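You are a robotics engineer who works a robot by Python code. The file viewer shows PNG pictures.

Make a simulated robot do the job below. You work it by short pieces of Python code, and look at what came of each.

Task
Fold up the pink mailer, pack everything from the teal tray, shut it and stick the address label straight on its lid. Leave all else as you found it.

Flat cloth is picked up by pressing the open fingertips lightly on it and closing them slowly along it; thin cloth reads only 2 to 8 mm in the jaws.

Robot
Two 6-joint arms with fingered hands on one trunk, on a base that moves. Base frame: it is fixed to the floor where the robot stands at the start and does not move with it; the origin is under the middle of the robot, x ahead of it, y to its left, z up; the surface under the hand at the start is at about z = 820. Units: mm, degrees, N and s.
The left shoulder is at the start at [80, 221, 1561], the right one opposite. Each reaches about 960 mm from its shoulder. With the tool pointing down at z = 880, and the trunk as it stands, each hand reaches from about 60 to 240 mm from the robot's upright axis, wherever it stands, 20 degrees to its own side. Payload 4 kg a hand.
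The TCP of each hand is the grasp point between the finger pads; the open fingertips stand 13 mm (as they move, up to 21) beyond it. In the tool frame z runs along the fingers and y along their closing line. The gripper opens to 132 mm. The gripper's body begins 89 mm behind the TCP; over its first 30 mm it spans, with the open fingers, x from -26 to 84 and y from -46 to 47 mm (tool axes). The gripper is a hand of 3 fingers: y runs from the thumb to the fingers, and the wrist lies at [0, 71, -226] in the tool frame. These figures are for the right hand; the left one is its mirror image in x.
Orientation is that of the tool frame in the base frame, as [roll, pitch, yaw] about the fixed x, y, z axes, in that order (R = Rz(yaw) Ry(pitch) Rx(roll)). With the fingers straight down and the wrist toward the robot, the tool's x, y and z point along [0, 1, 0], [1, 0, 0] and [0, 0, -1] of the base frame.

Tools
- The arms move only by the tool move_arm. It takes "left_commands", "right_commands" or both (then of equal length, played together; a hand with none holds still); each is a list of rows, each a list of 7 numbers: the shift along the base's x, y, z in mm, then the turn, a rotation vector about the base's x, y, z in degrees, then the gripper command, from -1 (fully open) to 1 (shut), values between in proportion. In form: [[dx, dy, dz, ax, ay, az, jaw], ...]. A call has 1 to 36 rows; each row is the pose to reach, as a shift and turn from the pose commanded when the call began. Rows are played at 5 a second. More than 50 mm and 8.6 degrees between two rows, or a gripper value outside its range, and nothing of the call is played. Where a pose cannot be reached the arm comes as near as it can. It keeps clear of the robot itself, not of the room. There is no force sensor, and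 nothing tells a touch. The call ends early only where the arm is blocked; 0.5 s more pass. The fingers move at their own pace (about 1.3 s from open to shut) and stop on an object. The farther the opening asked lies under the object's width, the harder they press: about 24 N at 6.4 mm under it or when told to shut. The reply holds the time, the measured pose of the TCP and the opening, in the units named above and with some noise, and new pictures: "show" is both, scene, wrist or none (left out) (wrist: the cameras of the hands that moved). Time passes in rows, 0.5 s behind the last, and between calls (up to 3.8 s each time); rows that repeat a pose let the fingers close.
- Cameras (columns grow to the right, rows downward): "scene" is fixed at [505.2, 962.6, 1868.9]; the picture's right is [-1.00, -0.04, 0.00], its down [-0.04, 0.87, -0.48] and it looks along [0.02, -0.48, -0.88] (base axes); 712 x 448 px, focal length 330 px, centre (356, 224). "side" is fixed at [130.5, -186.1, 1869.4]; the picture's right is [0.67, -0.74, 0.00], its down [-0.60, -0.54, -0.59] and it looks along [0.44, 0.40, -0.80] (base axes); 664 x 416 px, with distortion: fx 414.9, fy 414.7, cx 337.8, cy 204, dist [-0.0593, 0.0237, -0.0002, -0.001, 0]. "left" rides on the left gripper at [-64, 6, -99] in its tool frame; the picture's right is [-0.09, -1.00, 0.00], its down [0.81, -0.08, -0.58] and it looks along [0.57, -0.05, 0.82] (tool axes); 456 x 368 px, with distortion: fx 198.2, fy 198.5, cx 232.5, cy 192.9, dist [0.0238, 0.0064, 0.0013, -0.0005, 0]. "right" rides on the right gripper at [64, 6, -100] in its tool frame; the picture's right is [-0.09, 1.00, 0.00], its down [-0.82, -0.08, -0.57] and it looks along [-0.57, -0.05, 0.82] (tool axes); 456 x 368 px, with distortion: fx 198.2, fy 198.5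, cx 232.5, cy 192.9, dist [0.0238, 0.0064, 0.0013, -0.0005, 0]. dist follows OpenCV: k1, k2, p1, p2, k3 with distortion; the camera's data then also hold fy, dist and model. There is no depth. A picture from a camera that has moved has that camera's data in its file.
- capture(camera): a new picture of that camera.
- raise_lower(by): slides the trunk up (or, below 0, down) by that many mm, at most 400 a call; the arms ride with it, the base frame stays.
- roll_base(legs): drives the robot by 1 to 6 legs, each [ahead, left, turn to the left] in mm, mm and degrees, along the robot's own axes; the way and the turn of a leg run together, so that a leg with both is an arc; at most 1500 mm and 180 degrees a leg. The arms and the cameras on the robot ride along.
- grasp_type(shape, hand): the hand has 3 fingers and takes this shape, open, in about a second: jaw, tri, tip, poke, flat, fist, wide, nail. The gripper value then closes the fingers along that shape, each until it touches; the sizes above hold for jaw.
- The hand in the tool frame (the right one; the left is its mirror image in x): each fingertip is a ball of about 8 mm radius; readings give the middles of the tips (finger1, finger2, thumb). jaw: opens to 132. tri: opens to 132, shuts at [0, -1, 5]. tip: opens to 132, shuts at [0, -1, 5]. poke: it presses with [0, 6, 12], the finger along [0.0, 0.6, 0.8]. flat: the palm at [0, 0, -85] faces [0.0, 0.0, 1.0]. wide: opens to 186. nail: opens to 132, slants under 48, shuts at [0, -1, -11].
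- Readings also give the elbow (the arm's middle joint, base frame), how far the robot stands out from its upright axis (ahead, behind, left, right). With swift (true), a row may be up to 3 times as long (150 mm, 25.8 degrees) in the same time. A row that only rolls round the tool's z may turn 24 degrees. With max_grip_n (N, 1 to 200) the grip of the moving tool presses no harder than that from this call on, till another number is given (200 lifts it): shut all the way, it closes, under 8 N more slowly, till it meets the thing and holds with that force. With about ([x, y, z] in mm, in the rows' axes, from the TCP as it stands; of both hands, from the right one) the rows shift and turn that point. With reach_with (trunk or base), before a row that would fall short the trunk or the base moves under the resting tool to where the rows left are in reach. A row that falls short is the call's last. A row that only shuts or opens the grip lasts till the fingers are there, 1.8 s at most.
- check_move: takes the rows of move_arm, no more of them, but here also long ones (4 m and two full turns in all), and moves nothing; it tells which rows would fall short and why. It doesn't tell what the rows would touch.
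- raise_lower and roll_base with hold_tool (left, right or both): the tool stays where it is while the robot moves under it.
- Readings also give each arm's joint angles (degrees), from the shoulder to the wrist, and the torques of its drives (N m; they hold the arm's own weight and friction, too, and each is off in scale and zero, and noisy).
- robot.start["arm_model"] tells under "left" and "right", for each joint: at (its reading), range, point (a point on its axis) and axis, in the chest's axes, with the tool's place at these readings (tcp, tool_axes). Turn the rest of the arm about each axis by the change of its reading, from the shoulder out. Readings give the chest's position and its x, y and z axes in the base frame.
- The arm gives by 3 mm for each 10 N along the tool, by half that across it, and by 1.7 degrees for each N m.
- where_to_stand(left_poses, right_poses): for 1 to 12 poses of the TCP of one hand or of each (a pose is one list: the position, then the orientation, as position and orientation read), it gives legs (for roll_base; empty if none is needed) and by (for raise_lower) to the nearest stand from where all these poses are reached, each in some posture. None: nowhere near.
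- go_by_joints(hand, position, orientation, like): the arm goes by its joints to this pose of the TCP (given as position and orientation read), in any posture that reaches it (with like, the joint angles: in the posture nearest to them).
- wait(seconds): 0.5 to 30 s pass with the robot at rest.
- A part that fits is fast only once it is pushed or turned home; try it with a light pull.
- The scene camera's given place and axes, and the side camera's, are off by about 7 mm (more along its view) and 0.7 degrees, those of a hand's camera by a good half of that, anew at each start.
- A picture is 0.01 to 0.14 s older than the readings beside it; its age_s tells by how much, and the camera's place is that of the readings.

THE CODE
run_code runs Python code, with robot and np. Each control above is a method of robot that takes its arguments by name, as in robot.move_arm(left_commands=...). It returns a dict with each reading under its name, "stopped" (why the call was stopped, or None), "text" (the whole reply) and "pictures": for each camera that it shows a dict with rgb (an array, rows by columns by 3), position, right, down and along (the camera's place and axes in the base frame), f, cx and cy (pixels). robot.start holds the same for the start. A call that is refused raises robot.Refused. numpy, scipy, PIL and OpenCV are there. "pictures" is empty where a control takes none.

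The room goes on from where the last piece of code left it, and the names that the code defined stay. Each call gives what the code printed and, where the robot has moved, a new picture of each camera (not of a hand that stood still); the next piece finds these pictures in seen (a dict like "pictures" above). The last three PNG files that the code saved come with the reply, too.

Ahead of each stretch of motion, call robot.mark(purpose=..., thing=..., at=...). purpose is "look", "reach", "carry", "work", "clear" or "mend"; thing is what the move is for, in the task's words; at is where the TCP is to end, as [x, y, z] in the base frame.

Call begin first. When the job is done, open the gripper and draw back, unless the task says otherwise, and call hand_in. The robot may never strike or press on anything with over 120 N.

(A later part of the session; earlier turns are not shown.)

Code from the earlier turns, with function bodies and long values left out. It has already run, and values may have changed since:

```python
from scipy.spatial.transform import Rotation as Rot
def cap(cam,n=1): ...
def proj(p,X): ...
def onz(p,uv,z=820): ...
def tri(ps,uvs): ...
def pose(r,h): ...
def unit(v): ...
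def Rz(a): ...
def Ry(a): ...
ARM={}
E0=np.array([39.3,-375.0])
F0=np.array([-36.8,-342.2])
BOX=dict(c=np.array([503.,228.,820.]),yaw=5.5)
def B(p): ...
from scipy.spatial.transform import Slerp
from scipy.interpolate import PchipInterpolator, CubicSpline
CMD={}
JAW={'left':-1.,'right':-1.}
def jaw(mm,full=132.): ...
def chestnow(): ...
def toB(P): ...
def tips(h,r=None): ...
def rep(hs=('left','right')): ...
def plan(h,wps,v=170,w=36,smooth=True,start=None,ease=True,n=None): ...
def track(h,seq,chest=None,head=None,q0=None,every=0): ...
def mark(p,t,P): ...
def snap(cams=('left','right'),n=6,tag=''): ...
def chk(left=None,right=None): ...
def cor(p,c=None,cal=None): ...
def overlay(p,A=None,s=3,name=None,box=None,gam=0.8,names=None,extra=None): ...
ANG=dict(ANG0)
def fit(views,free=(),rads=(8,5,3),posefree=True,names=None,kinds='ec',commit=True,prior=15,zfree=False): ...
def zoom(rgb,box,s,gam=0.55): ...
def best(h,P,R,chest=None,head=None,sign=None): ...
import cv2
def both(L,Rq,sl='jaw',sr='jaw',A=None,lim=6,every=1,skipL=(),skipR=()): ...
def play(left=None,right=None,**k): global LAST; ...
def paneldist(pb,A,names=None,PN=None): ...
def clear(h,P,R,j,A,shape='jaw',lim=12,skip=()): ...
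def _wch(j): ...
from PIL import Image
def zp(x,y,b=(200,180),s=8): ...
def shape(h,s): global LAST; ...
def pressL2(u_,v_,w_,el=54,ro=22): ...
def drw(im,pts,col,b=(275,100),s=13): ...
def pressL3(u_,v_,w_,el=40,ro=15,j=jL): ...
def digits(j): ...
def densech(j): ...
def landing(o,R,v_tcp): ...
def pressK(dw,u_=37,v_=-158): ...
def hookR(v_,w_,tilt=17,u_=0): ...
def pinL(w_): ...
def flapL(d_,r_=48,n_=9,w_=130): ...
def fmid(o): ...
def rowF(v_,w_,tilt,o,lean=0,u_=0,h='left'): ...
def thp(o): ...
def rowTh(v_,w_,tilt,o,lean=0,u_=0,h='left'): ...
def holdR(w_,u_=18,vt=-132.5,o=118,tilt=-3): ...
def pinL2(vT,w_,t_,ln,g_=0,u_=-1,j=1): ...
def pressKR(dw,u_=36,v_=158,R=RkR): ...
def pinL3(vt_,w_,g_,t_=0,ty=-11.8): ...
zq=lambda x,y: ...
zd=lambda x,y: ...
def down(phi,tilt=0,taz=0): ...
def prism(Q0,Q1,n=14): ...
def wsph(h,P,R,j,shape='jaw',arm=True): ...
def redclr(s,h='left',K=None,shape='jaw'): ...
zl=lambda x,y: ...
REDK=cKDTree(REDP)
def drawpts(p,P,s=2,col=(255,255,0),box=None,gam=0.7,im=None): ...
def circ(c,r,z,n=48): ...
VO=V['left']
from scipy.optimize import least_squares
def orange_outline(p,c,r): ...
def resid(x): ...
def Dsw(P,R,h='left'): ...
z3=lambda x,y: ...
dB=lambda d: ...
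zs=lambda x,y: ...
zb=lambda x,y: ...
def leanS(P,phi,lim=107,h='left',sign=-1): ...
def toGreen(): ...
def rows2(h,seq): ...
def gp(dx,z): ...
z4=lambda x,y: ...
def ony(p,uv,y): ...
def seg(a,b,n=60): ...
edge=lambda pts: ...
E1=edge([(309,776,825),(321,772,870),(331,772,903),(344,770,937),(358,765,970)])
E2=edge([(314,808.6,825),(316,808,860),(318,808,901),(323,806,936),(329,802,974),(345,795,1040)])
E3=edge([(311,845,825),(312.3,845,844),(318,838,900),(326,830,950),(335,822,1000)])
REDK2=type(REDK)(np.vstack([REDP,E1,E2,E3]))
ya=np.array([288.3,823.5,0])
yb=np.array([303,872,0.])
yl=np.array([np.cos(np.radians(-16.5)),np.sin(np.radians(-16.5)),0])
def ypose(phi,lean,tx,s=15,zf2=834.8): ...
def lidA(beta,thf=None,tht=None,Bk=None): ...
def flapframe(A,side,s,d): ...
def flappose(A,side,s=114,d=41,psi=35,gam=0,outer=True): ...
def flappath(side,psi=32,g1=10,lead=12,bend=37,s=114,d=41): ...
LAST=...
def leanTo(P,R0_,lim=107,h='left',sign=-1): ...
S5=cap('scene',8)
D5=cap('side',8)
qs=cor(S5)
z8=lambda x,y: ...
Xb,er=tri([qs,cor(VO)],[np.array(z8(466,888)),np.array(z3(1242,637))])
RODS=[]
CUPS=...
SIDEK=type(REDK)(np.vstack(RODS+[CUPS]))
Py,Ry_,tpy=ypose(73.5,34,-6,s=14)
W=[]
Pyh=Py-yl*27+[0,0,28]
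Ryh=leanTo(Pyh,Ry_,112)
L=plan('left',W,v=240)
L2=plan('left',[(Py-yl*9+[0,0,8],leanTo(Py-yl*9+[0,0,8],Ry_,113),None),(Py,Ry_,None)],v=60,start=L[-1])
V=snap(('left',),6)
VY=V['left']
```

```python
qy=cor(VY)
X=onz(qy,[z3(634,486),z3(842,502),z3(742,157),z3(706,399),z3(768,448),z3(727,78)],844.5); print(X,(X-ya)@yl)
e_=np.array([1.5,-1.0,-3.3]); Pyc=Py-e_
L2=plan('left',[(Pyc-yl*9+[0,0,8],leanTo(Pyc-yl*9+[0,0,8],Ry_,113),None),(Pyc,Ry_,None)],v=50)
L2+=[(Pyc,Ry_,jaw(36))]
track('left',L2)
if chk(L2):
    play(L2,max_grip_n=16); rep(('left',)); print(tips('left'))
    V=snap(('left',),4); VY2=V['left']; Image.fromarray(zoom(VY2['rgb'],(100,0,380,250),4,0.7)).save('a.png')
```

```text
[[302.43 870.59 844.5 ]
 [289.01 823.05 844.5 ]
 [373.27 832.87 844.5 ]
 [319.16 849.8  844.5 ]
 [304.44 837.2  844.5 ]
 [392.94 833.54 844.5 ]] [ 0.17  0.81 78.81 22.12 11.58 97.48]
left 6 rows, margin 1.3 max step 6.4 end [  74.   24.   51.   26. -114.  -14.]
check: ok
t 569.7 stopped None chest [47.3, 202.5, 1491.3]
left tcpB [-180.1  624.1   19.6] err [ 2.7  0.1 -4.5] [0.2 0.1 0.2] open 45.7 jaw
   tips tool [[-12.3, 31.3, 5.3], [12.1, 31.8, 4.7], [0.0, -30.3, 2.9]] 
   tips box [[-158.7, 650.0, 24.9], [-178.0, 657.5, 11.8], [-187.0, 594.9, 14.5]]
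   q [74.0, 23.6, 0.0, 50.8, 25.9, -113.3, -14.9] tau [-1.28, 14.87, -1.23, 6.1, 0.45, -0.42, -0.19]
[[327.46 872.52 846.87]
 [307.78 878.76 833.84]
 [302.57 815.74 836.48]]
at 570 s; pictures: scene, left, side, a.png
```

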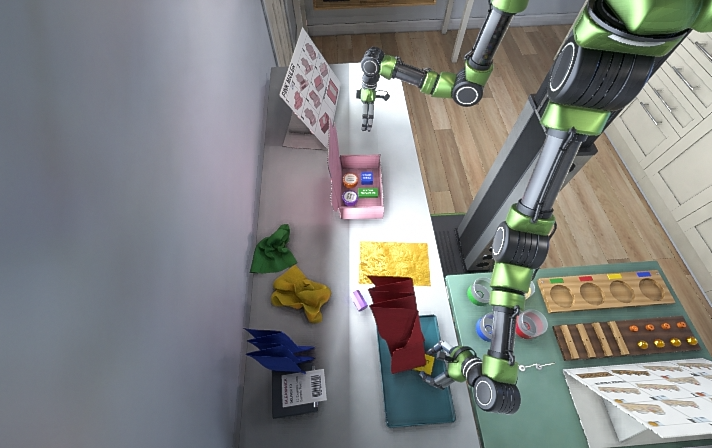

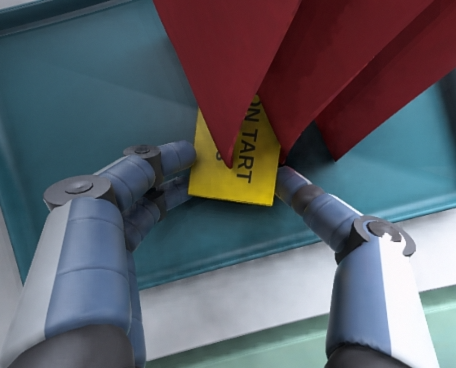

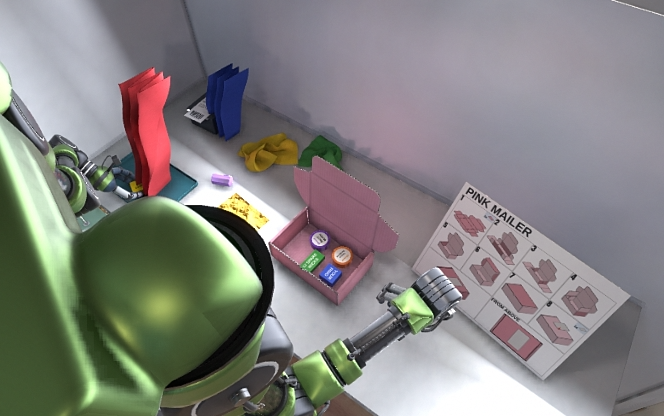

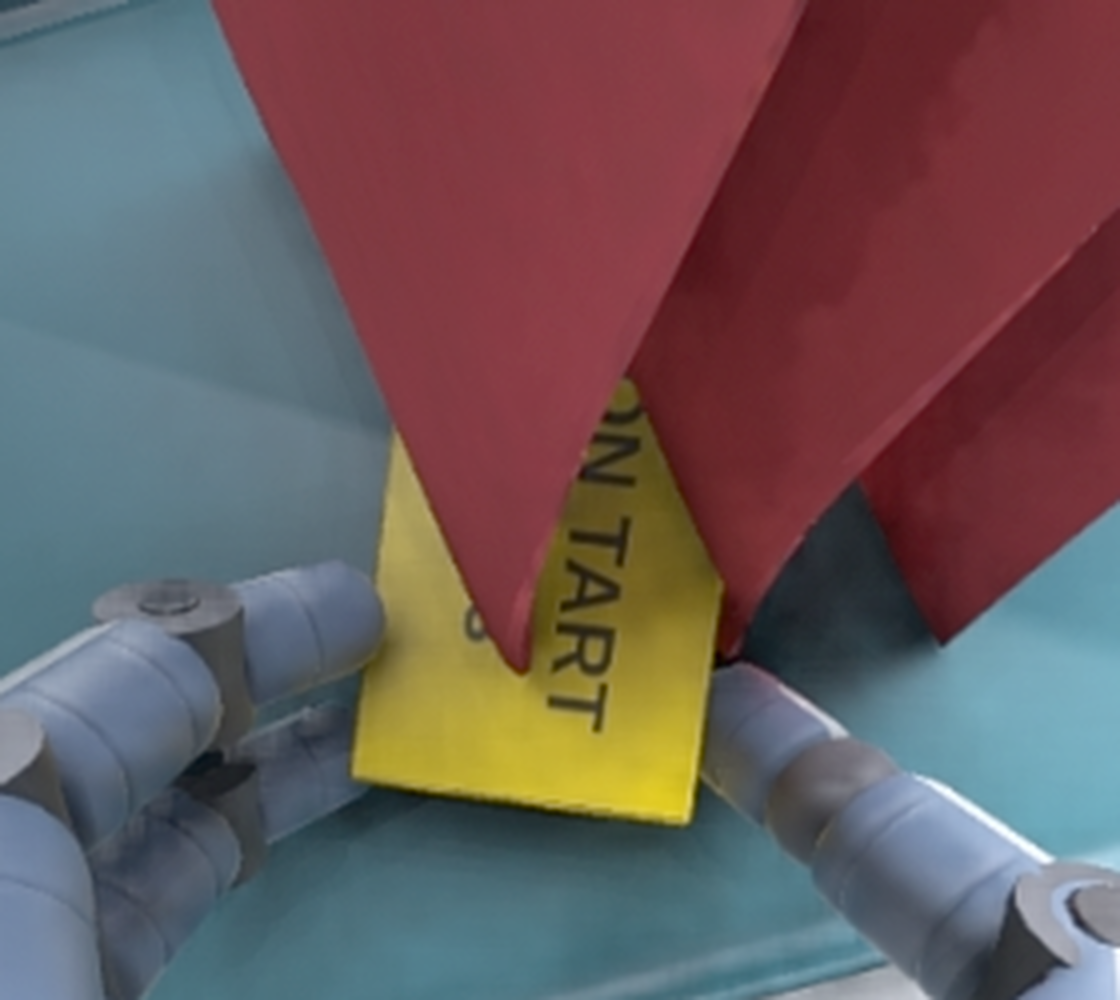

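```python
q=cor(VY2); z4=lambda x,y: zp(x,y,(100,0),4)
C=onz(q,[z4(352,777),z4(692,825),z4(395,430),z4(722,585)],844.5); print(C)
yl2=unit((C[2]-C[0])+(C[3]-C[1])); P,R=pose(LAST,'left')
PK=np.array([c+yl2*s+[0,0,dz] for c in C[:2] for s in np.linspace(0,101,8) for dz in (0,-20.5)]); PKt=(PK-P)@R; ypk=np.degrees(np.arctan2(yl2[1],yl2[0])); print(ypk)
ctr_t=PKt.mean(0)
Rpy=Rz(BOX['yaw']-ypk)@Ry_
for uc,vc in ((16,-42),):
    Ppy=B([uc,vc,1.5+24.5+10.25+1.0])-Rpy@ctr_t
    print(toB(Ppy),clear('left',Ppy,Rpy,jaw(46),ANG,lim=15),'|',clear('left',Ppy,Rpy,jaw(57),ANG,lim=15),best('left',Ppy,Rpy,sign=-1))
    print(np.round([toB(Ppy+Rpy@t) for t in np.array(LAST['left_fingertips'])],1))
W=[]
for P,Rb_,v_ in ((Pyc-yl2*10+[0,0,6],Ry_,60),(Pyc-yl2*35+[0,0,17],Ry_,100),(Pyc-yl2*80+[0,0,30],down(82,30,172),130),(np.array([226,780,905.]),down(98,26,188),None),(np.array([245,670,918.]),down(102,24,192),None),(np.array([385,480,935.]),down(97,30,187),None),(B([-32,70,125]),Rpy,None),(Ppy+dB([-4,8,62]),Rpy,None),(Ppy+dB([0,0,22]),Rpy,120),(Ppy,Rpy,70)):
    W.append((P,leanTo(P,Rb_,112),None)+((v_,) if v_ else ()))
L=plan('left',W,v=240)
print(len(L),[redclr(s,K=REDK2)[0] for s in L],'\npack',[round(REDK2.query(s[0]+PKt@s[1].T)[0].min()) for s in L],'\nside',[redclr(s,K=SIDEK)[0] for s in L])
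print('pack low',[round((s[0]+PKt@s[1].T)[:,2].min()) for s in L])
print('pack-box',[round(min(d.min() for d in paneldist(toB(s[0]+PKt@s[1].T),ANG).values())) for s in L[-14:]])
track('left',L,every=4); both(L,None,lim=10); ok=chk(L)
```

```text
[[304.15 871.35 844.5 ]
 [289.87 824.03 844.5 ]
 [352.22 857.31 844.5 ]
 [322.89 814.73 844.5 ]]
-16.062023018881746
[-23.59 -41.17  44.46] f20/F:7 f21/F:7 th1/iR:7 th1/sR:8 th0/iR:13 th0/sR:13 th1/eFR:14 th0/F:15 | th1/iR:5 f21/F:6 th1/sR:6 f20/F:8 th0/iR:11 th0/sR:11 th1/eFR:12 th1/oR:13 th0/F:15 (53.8300792546967, array([-41.67,  -6.44,   0.  ,  93.17,  12.73, -41.26, 112.19]))
[[-12.   -9.6  49.7]
 [-32.6  -9.   36.6]
 [-20.4 -71.   39.4]]
29 [8, 16, 28, 46, 72, 78, 74, 76, 81, 90, 103, 121, 137, 155, 171, 185, 188, 211, 238, 269, 304, 339, 362, 363, 363, 363, 362, 362, 362] 
pack [1, 1, 2, 3, 3, 2, 3, 9, 16, 23, 55, 88, 122, 158, 192, 226, 260, 295, 331, 368, 405, 442, 489, 534, 551, 560, 565, 567, 568] 
side [60, 49, 40, 33, 22, 26, 40, 48, 58, 56, 67, 73, 86, 110, 140, 174, 207, 231, 238, 235, 222, 215, 207, 205, 207, 208, 209, 209, 209]
pack low [829, 832, 838, 843, 847, 855, 868, 879, 886, 891, 896, 900, 905, 908, 910, 910, 910, 914, 919, 924, 927, 929, 926, 917, 905, 883, 866, 853, 849]
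Traceback (most recent call last):
  File "code309", line 17, in <module>
    print('pack-box',[round(min(d.min() for d in paneldist(toB(s[0]+PKt@s[1].T),ANG).values())) for s in L[-14:]])
                                                           ~~~^^^^^^^^^^^^^^^^^
  File "code10", line 13, in toB
    def toB(P): return Rz(BOX['yaw']).T@(np.array(P,float)-BOX['c'])
                       ~~~~~~~~~~~~~~~~^^~~~~~~~~~~~~~~~~~~~~~~~~~~~
ValueError: matmul: Input operand 1 has a mismatch in its core dimension 0, with gufunc signature (n?,k),(k,m?)->(n?,m?) (size 32 is different from 3)
at 570 s; pictures: none, as the robot has not moved
```

```python
toBn=lambda X:(X-BOX['c'])@Rz(BOX['yaw'])
W=[]
for P,Rb_,v_ in ((Pyc-yl2*10+[0,0,6],Ry_,60),(Pyc-yl2*35+[0,0,17],Ry_,100),(Pyc-yl2*72+[0,0,38],down(78,29,168),130),(np.array([217,852,905.]),down(90,26,180),150),(np.array([217,775,915.]),down(100,26,190),None),(np.array([248,668,922.]),down(102,25,192),None),(np.array([385,480,935.]),down(97,30,187),None),(B([-32,70,125]),Rpy,None),(Ppy+dB([-4,8,62]),Rpy,None),(Ppy+dB([0,0,22]),Rpy,120),(Ppy,Rpy,70)):
    W.append((P,leanTo(P,Rb_,112),None)+((v_,) if v_ else ()))
L=plan('left',W,v=240)
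print(len(L),[redclr(s,K=REDK2)[0] for s in L],'\npack',[round(REDK2.query(s[0]+PKt@s[1].T)[0].min()) for s in L],'\nside',[redclr(s,K=SIDEK)[0] for s in L])
print('pack low',[round((s[0]+PKt@s[1].T)[:,2].min()) for s in L])
print('pack-box',[round(min(d.min() for d in paneldist(toBn(s[0]+PKt@s[1].T),ANG).values())) for s in L[-14:]])
track('left',L,every=4); both(L,None,lim=10); ok=chk(L)
```

```text
30 [8, 16, 28, 45, 65, 79, 88, 88, 88, 92, 96, 103, 118, 134, 153, 170, 185, 188, 211, 238, 270, 305, 340, 362, 363, 363, 363, 362, 362, 362] 
pack [1, 1, 2, 2, 2, 5, 13, 13, 17, 22, 27, 53, 87, 122, 158, 192, 227, 260, 296, 332, 369, 406, 443, 489, 534, 551, 560, 565, 567, 568] 
side [60, 49, 39, 36, 33, 36, 45, 44, 48, 55, 56, 70, 78, 91, 113, 142, 175, 208, 231, 238, 234, 222, 215, 207, 205, 207, 208, 209, 209, 209]
pack low [829, 832, 837, 845, 852, 862, 873, 883, 889, 893, 896, 899, 903, 906, 910, 911, 910, 910, 914, 919, 923, 927, 929, 926, 917, 905, 883, 866, 853, 849]
pack-box [140, 104, 70, 40, 25, 29, 25, 23, 21, 18, 14, 12, 12, 11]
left 0 [  74.   21.   55.   26. -113.  -16.] m 2
left 4 [  82.   11.   77.   22. -112.  -22.] m 3
left 8 [  87.   -7.  102.   33. -112.   -4.] m 3
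left 12 [  78.  -26.  118.   40. -111.    9.] m 4
left 16 [ 37. -30. 123.  47. -93.  46.] m 22
left 20 [ -8. -23. 120.  36. -66.  80.] m 27
left 24 [-39. -10. 108.  13. -53. 113.] m 39
left 28 [-42.  -7.  94.  13. -42. 112.] m 53
left 29 [-42.  -6.  93.  13. -41. 112.] m 54
left 30 rows, margin 1.9 max step 12.4 end [-42.  -6.  93.  13. -41. 112.]
hand-hand min (113, 'th1', 'f1tip') row 26 of 30
  left 28 f21/F:8 f20/F:10
  left 29 f20/F:6 f21/F:6 th1/iR:10
check: left hand would fall short: row 15, 16, 17, 18, 19, 20, 21, 22, 23, 24, 25, 26, 27, 28, 29, 30 (row 15: the arm would meet the robot's body; short by 9.0 mm and 1.0 degrees; another posture of the arm reaches the last pose; with reach_with the robot looks for a place from which the rows are in reach)
left fingertips at the last pose, as now bent (base frame): [[514.0, 222.0, 869.0], [494.0, 222.0, 855.0], [510.0, 161.0, 858.0]]
at 570 s; pictures: scene, side
```

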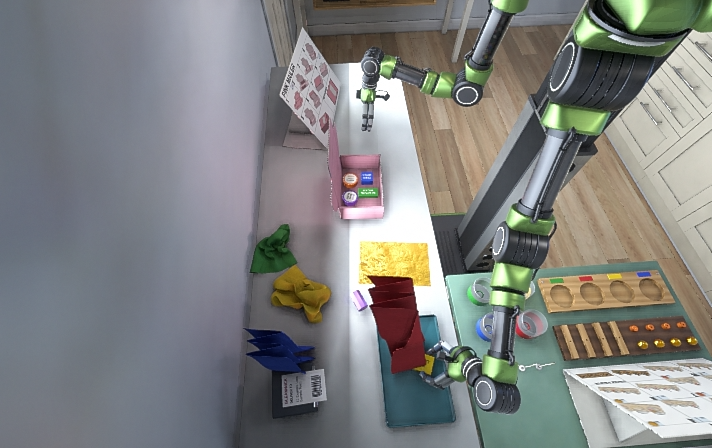

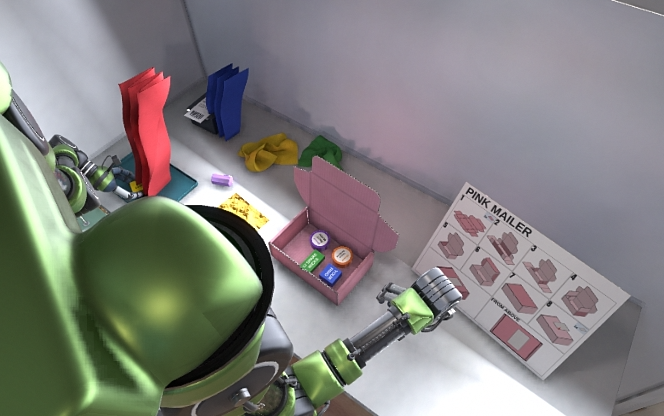

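```python
W=[]
for P,Rb_,v_ in ((Pyc-yl2*10+[0,0,6],Ry_,60),(Pyc-yl2*35+[0,0,17],Ry_,100),(Pyc-yl2*72+[0,0,38],down(78,29,168),130),(np.array([217,852,903.]),down(90,26,180),150),(np.array([219,775,905.]),down(100,24,190),None),(np.array([290,675,900.]),down(100,21,190),None),(np.array([410,565,905.]),down(97,25,187),None),(np.array([465,430,935.]),down(95,30,185),None),(B([-30,70,125]),Rpy,None),(Ppy+dB([-4,8,62]),Rpy,None),(Ppy+dB([0,0,22]),Rpy,120),(Ppy,Rpy,70)):
    W.append((P,leanTo(P,Rb_,112),None)+((v_,) if v_ else ()))
L=plan('left',W,v=240)
print(len(L),[redclr(s,K=REDK2)[0] for s in L],'\npack',[round(REDK2.query(s[0]+PKt@s[1].T)[0].min()) for s in L],'\nside',[redclr(s,K=SIDEK)[0] for s in L])
print('pack low',[round((s[0]+PKt@s[1].T)[:,2].min()) for s in L])
pb_=[round(min(d.min() for d in paneldist(toBn(s[0]+PKt@s[1].T),ANG).values())) for s in L[-14:]]; print('pack-box',pb_)
track('left',L,every=4); both(L,None,lim=10)
Lc=L[:-2]
if chk(L) and min(pb_)>8:
    mark('carry','yellow pack',Ppy); play(Lc); rep(('left',)); V=snap(('left',),4); Image.fromarray(zoom(V['left']['rgb'],(0,0,456,368),3,0.7)).save('a.png')
```

```text
31 [8, 16, 27, 43, 63, 78, 88, 87, 86, 84, 74, 63, 75, 83, 95, 91, 94, 117, 147, 180, 218, 261, 305, 343, 364, 363, 363, 363, 362, 362, 362] 
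pack [1, 1, 2, 1, 3, 4, 12, 14, 13, 13, 7, 38, 71, 101, 129, 157, 190, 225, 261, 297, 334, 372, 410, 448, 496, 537, 552, 561, 565, 567, 568] 
side [60, 50, 40, 36, 33, 36, 44, 42, 45, 55, 59, 81, 102, 125, 152, 180, 190, 201, 213, 223, 230, 226, 220, 213, 206, 205, 207, 208, 209, 209, 209]
pack low [829, 832, 837, 844, 851, 860, 872, 877, 881, 882, 879, 876, 874, 874, 873, 872, 873, 882, 894, 905, 913, 920, 926, 929, 925, 916, 904, 882, 865, 853, 849]
pack-box [135, 96, 62, 36, 23, 27, 23, 22, 21, 17, 14, 12, 12, 11]
left 0 [  74.   21.   55.   26. -113.  -16.] m 2
left 4 [  81.   12.   76.   22. -112.  -22.] m 3
left 8 [  86.   -5.   99.   32. -112.   -3.] m 3
left 12 [  67.  -17.  110.   39. -111.   24.] m 4
left 16 [ 36. -15. 110.  46. -99.  51.] m 16
left 20 [  4. -20. 117.  43. -75.  71.] m 30
left 24 [-34. -13. 112.  17. -55. 106.] m 35
left 28 [-42.  -7.  96.  12. -44. 113.] m 51
left 30 [-42.  -6.  93.  13. -41. 112.] m 54
left 31 rows, margin 1.8 max step 10.1 end [-42.  -6.  93.  13. -41. 112.]
hand-hand min (113, 'th1', 'f1tip') row 27 of 31
  left 29 f21/F:8 f20/F:10
  left 30 f20/F:6 f21/F:6 th1/iR:10
check: ok
t 576.5 stopped None chest [48.1, 200.0, 1492.2]
left tcpB [-24.  -40.4  59. ] err [-0.4  0.7 -1.8] [-0.1 -0.1 -0.1] open 43.1 jaw
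   tips tool [[-12.2, 26.9, 4.9], [12.1, 31.8, 4.7], [0.4, -28.3, 2.9]] 
   tips box [[-12.5, -13.3, 64.1], [-33.0, -8.3, 51.1], [-21.3, -68.3, 54.0]]
   q [-42.2, -7.2, 0.0, 96.4, 11.4, -43.4, 113.8] tau [-1.0, 6.06, -1.62, 7.2, 0.03, 0.71, -0.27]
at 577 s; pictures: scene, left, side, a.png
```

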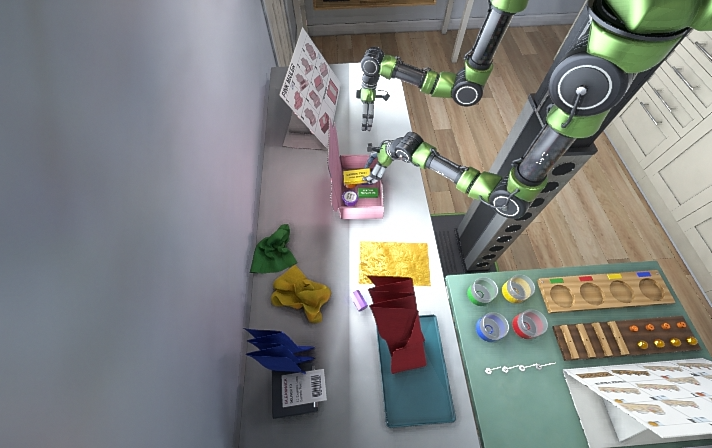

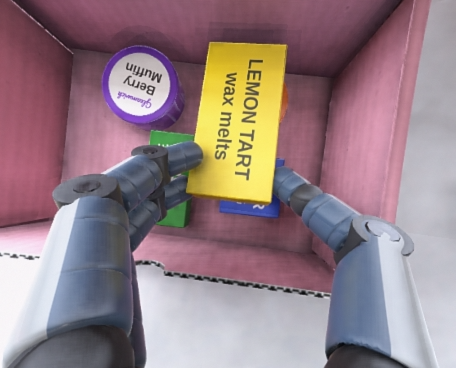

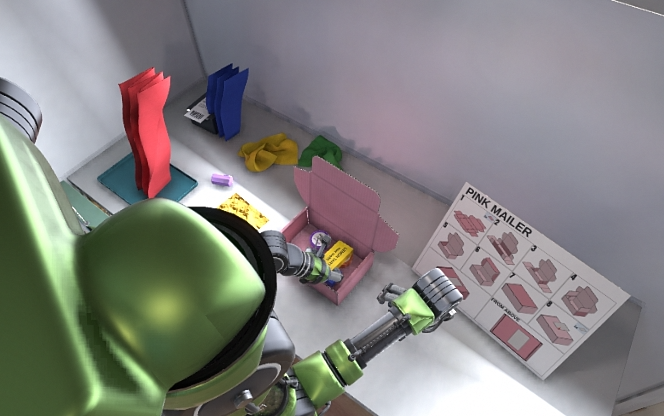

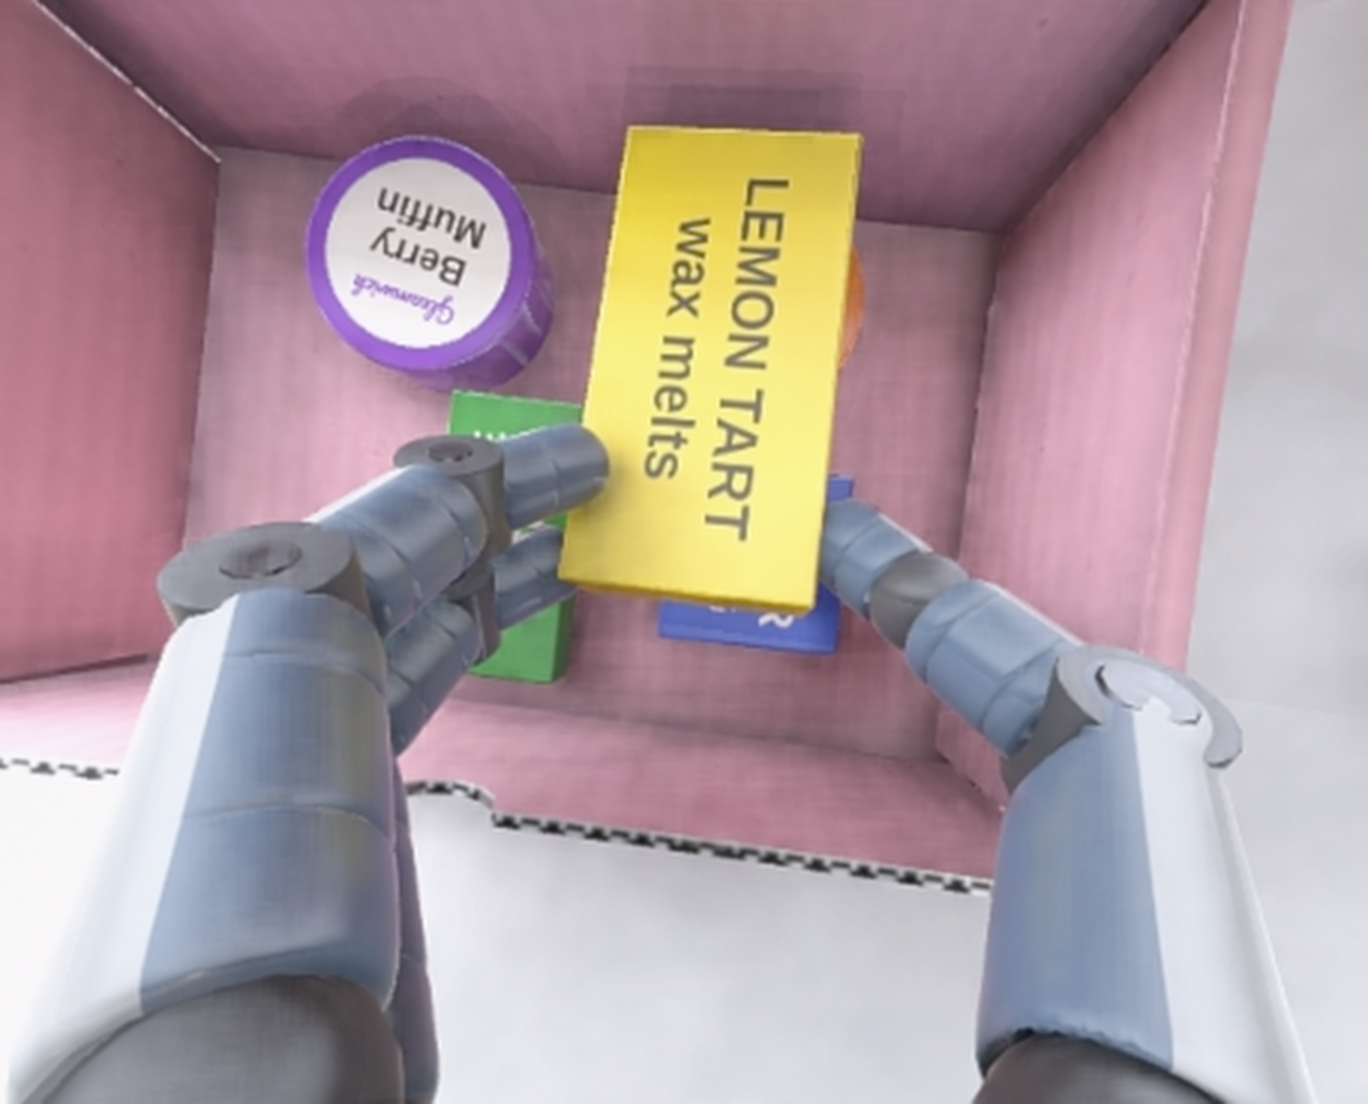

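```python
q=cor(V['left']); uv=np.array([z3(559,578),z3(813,607),z3(862,133),z3(629,125)])
def res(x):
    R=Rot.from_rotvec(np.radians(x[3:6])).as_matrix(); X=np.array([[0,24.7,0],[0,-24.7,0],[x[6],-24.7,0],[x[6],24.7,0]])@R.T+x[:3]
    return (proj(q,X@Rz(BOX['yaw']).T+BOX['c'])-uv).ravel()
r=least_squares(res,[-35,-42,62,0,0,0,101]); print(np.round(r.x,1),np.round(r.fun,1))
S6=cap('scene',8); S6['cam']='scene'; D6=cap('side',8); D6['cam']='side'
Image.fromarray(np.hstack([zoom(S6['rgb'],(360,265,470,440),5,0.8),cv2.resize(zoom(D6['rgb'],(85,60,215,215),6,0.8),(734,875))])).save('a.png')
Image.fromarray(overlay(V['left'],ANG,3)).save('b.png')
```

```text
[-31.2 -39.1  60.7  -4.2   8.6   0.5  99.3] [ 0.  -0.1  0.   0.1 -0.  -0.  -0.   0. ]
at 577 s; pictures: a.png, b.png
```

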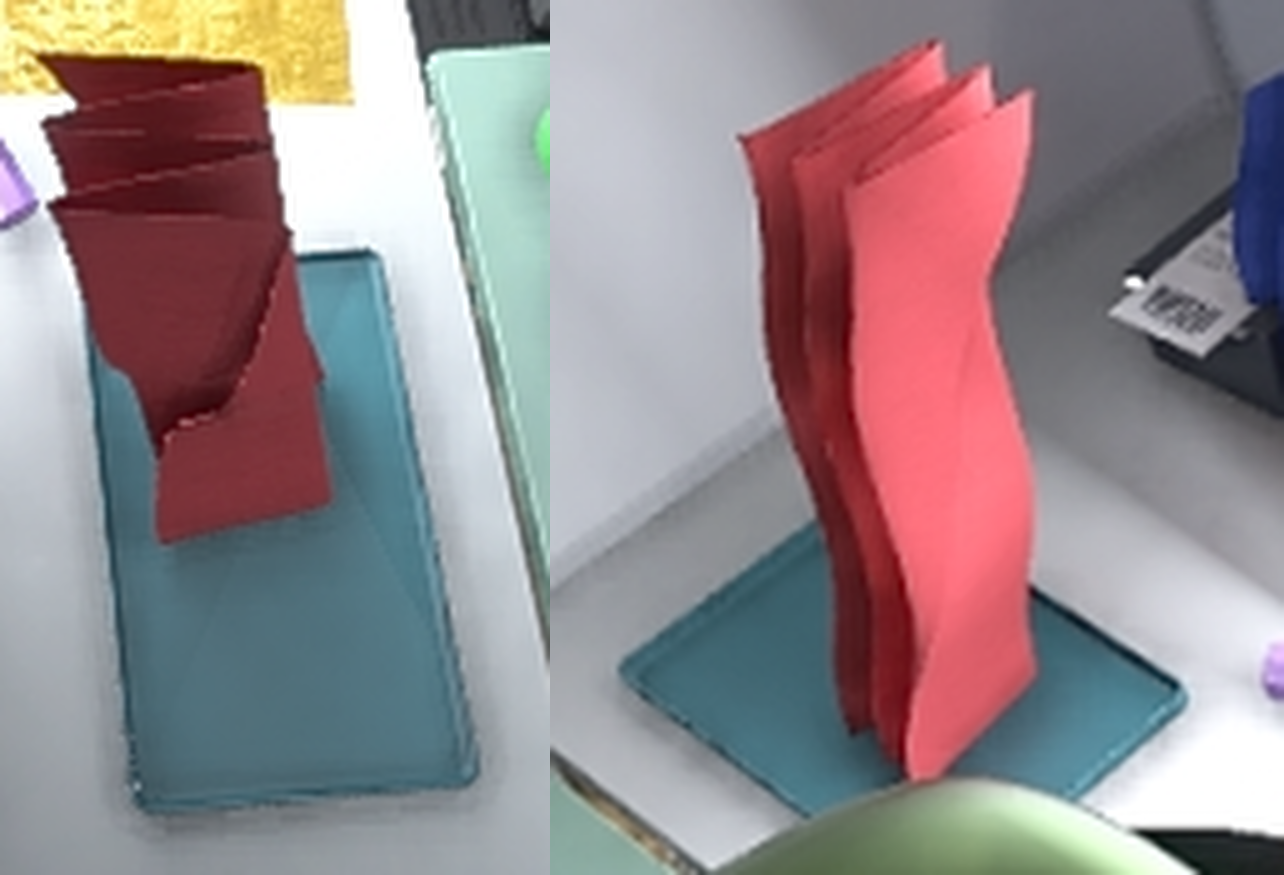

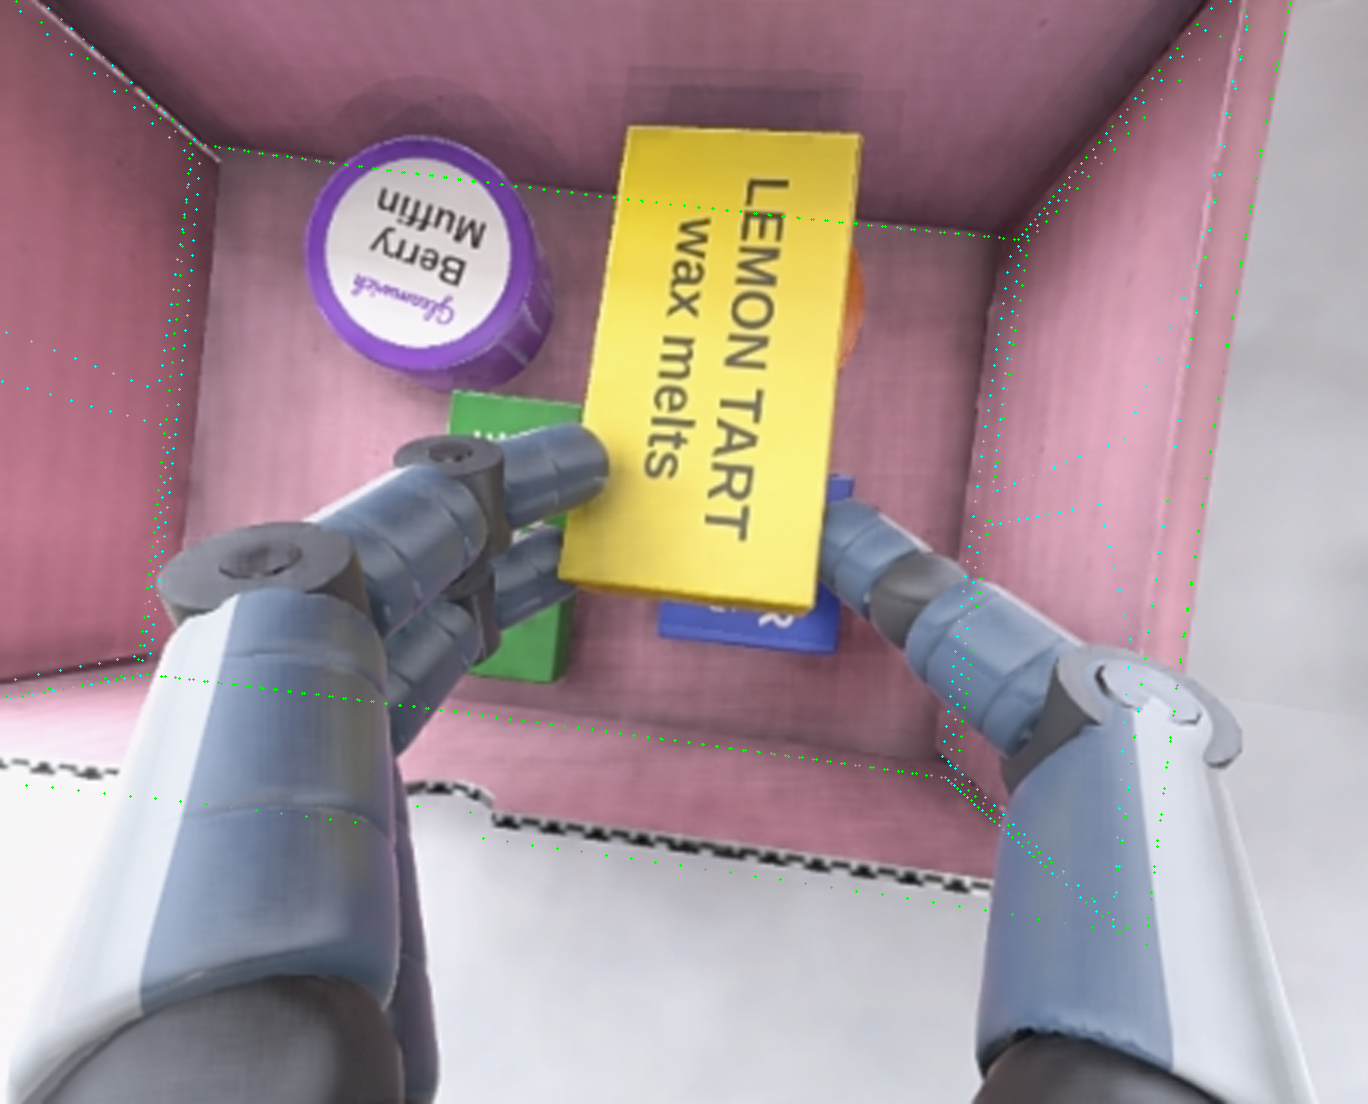

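```python
def RfromJ(h,P,q567,R0_):
    c,hd=chestnow(); A=ARM[h]; R=R0_; l1=np.linalg.norm(E0); l2=np.linalg.norm(F0); Rc=Rz(hd)
    M=Rot.from_euler('ZYZ',[q567[0]*A['ax'][4][2],q567[1]*A['ax'][5][1],q567[2]*A['ax'][6][2]],degrees=True).as_matrix()
    for it in range(60):
        W=Rc.T@(P+R@A['wr']-c); d=W-A['sh']; yaw=np.degrees(np.arctan2(d[1],d[0])); rr_=np.hypot(d[0],d[1]); D=np.hypot(rr_,d[2])
        gam=np.degrees(np.arccos(np.clip((D*D-l1*l1-l2*l2)/(2*l1*l2),-1,1))); aE=np.degrees(np.arctan2(E0[0],-E0[1])); aF=np.degrees(np.arctan2(F0[0],-F0[1]))
        q4=gam+aE-aF; q2=np.degrees(np.arctan2(rr_,-d[2])-np.arctan2(l2*np.sin(np.radians(gam)),l1+l2*np.cos(np.radians(gam))))-aE
        Rn=Rc@Rz(yaw)@Ry(-(q2+q4))@M@A['R0']; R=Slerp([0,1],Rot.from_matrix([R,Rn]))(0.5).as_matrix()
    return R
fit([S6,D6,V['left']],free=('Bk','lid','dL','dR','tuck','F'))
def pinch0(side,lead=11,psi=32,s=114,d=41,back=0):
    P,R=flappose(ANG,side,s,d,psi=psi,gam=0,outer=False); tp=P+R@[0,-0.5,4.5]; ld=lead-ANG['dL' if side>0 else 'dR']
    R=Rz(side*ld)@R; return tp-R@[0,-0.5,4.5+back],R
PL0,RL0=pinch0(1,back=42); PR0,RR0=pinch0(-1,back=42)
qa=best('left',Ppy+dB([-30,15,85]),Rpy,sign=-1)[1]; qb=best('left',PL0,RL0,sign=-1)[1]; print(np.round(qa),np.round(qb),np.round(best('right',PR0,RR0,sign=-1)[1]),toB(PL0),toB(PR0))
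Pset=CMD['left'][0]+[0,0,-14.5]
L0=plan('left',[(Pset,Rpy,None)],v=40)+[(Pset,Rpy,jaw(57))]
W=[(Pset+dB([-8,3,30]),Rpy,None,110),(Ppy+dB([-30,15,85]),Rpy,jaw(45))]
path=PchipInterpolator([0,0.25,0.55,0.8,1],np.array([Ppy+dB([-30,15,85]),B([-45,70,160]),B([-10,190,215]),B([55,205,265]),PL0+RL0@[0,0,-12.]]))
R=Rpy
for t in np.linspace(0,1,13)[1:]:
    qq=qa[4:]+(qb[4:]-qa[4:])*t; qq[1]-=38*np.sin(np.pi*t)**1.0; R=RfromJ('left',path(t),qq,R) if t<1 else RL0; W.append((path(t),R,jaw(32) if t>0.4 else None))
W.append((PL0,RL0,None,60))
L=plan('left',W,v=240,w=41.5,start=L0[-1]); print(len(L))
Rr=plan('right',[(B([30,-235,215]),Slerp([0,1],Rot.from_matrix([CMD['right'][1],RR0]))(0.6).as_matrix(),jaw(32)),(PR0+RR0@[0,0,-25.],RR0,None),(PR0,RR0,None,60)],v=150,w=30); print(len(Rr))
track('left',L,every=4); track('right',Rr,every=3); both(L,Rr,lim=20); print([redclr(s)[0] for s in L[::3]])
print([list(np.round(Rz(BOX['yaw']).T@s[1][:,2],1)) for s in L[::3]])
chk(L,Rr)
```

```text
fit n [52, 266, 67] med 0.19 c [526.69 233.27 822.  ] yaw 3.63 {'Bk': 87.8, 'lid': -3.5, 'dL': -4.1, 'dR': 0.8, 'tuck': 1.0, 'F': 88.3}
[-43. -12.   0. 113.   9. -54. 117.] [   6.   11.    0.  104.   23.  -76. -162.] [  10.    9.    0.  108.   23.  -77. -161.] [ 93.1  175.07 225.97] [  89.71 -174.91  226.53]
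38
16
left 0 [-41.  -7.  95.  13. -42. 112.] m 52
left 4 [-42. -13. 114.  10. -61. 105.] m 33
left 8 [-35. -16. 119.  12. -76.  73.] m 28
left 12 [-20. -18. 125.  14. -92.  32.] m 22
left 16 [   6.  -15.  126.   16. -103.  -20.] m 12
left 20 [  15.   -8.  123.   18. -103.  -57.] m 12
left 24 [ 17.   1. 117.  19. -99. -86.] m 16
left 28 [  15.    7.  112.   21.  -92. -113.] m 23
left 32 [  12.   10.  108.   22.  -84. -139.] m 31
left 36 [   7.   12.  104.   23.  -77. -162.] m 10
left 37 [   6.   11.  104.   23.  -76. -162.] m 10
left 38 rows, margin 10.4 max step 14.0 end [   6.   11.  104.   23.  -76. -162.]
right 0 [  20.   -3.  105.    4.  -94. -111.] m 21
right 3 [  19.   -0.  111.    7.  -94. -124.] m 21
right 6 [  19.    3.  113.   12.  -91. -136.] m 24
right 9 [  17.    7.  112.   18.  -87. -148.] m 24
right 12 [  12.   10.  110.   23.  -82. -160.] m 12
right 15 [  10.    9.  108.   23.  -77. -161.] m 11
right 16 rows, margin 10.9 max step 4.4 end [  10.    9.  108.   23.  -77. -161.]
hand-hand min (111, 'th1', 'f1tip') row 0 of 38
  left 0 th1/iR:8 th1/sR:9 f21/F:10 f20/F:15 th1/eFR:15 th1/oR:16 th2/iR:16 th0/iR:17 th0/sR:17 th1/F:20 th0/F:20
  left 1 f21/F:18 f22/F:19 th1/iR:19 th2/iR:20
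[364, 366, 368, 363, 317, 222, 163, 120, 90, 81, 91, 125, 156]
[[0.6, 0.1, -0.8], [0.6, 0.1, -0.8], [0.7, 0.1, -0.7], [0.7, 0.1, -0.7], [0.7, -0.1, -0.7], [0.7, -0.3, -0.6], [0.7, -0.5, -0.5], [0.6, -0.7, -0.5], [0.4, -0.8, -0.5], [0.3, -0.8, -0.5], [0.2, -0.8, -0.6], [0.1, -0.7, -0.8], [0.0, -0.5, -0.8]]
check: ok
at 577 s; pictures: scene, side
```

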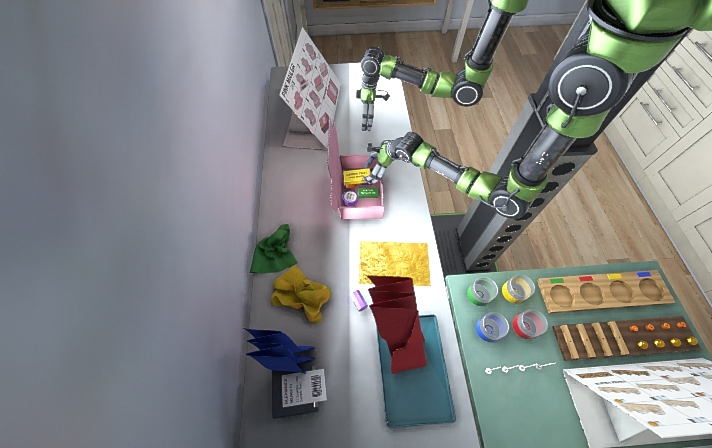

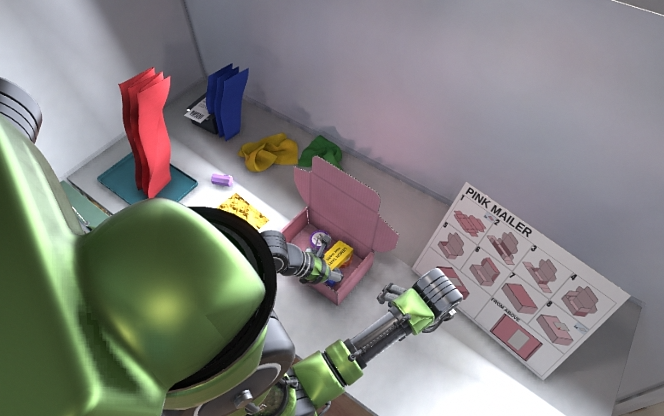

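```python
L=plan('left',W,v=240,w=41.5,start=L0[-1],ease=False); print(len(L))
if len(L)>36: L=[L[0]]+L[1:]; 
Rr=[CMD['right']+(JAW['right'],)]*(min(len(L),36)-len(Rr))+Rr if len(Rr)<20 else Rr
print(len(L),len(Rr)); both(L,Rr,lim=8)
mark('carry','yellow pack',Pset)
k=max(0,len(L)-36)
if play(L0+L[:k]):
    rep(('left',)); mark('reach','dust flaps of the lid',pinch0(1)[0])
    play(L[k:],Rr); rep()
    V=snap(('left','right','scene','side'),6)
    Image.fromarray(np.hstack([overlay(V['left'],ANG,2),overlay(V['right'],ANG,2)])).save('a.png')
    Image.fromarray(overlay(V['side'],ANG,6,box=(240,120,440,310))).save('b.png')
```

```text
34
34 34
hand-hand min (109, 'th1', 'f1tip') row 0 of 34
t 578.4 stopped None chest [48.0, 200.1, 1492.2]
left tcpB [-23.3 -41.   42.6] err [ 2.1  0.1 -3.7] [-0.1 -0.1 -0.1] open 57.4 jaw
   tips tool [[-11.7, 37.4, 4.4], [12.0, 36.6, 4.9], [0.4, -37.9, 4.1]] 
   tips box [[-12.9, -3.4, 48.7], [-32.2, -4.0, 35.0], [-19.6, -78.3, 35.8]]
   q [-42.1, -6.8, 0.0, 93.5, 12.0, -41.0, 113.0] tau [-1.39, 6.6, -1.51, 7.71, -0.04, 0.66, -0.25]
t 585.8 stopped None chest [49.3, 200.7, 1491.9]
left tcpB [ 93.3 174.  222.8] err [ 0.2 -1.1 -3.2] [ 0.1  0.  -0.1] open 30.8 jaw
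   tips tool [[-12.1, 23.9, 3.8], [12.6, 24.1, 5.6], [-0.5, -25.4, 4.2]] 
   tips box [[67.5, 177.4, 215.5], [72.5, 156.1, 227.2], [118.1, 176.9, 216.5]]
   q [6.2, 10.6, 0.0, 104.7, 23.2, -76.3, -161.4] tau [-1.33, 11.89, -1.45, 7.19, 0.38, 0.54, -0.02]
right tcpB [  90.4 -176.1  225.3] err [ 0.7 -1.2 -1.2] [-0.   0.2  0.1] open 30.2 jaw
   tips tool [[12.4, 24.4, 6.5], [-11.7, 23.3, 4.6], [0.3, -24.7, 5.4]] 
   tips box [[64.0, -178.3, 215.8], [70.2, -159.7, 229.9], [114.6, -178.1, 218.1]]
   q [10.9, 8.3, 0.0, 108.4, 23.1, -78.1, -161.4] tau [-0.87, 12.52, 0.55, 7.6, 0.17, 0.54, 0.13]
at 586 s; pictures: scene, right, left, side, a.png, b.png
```

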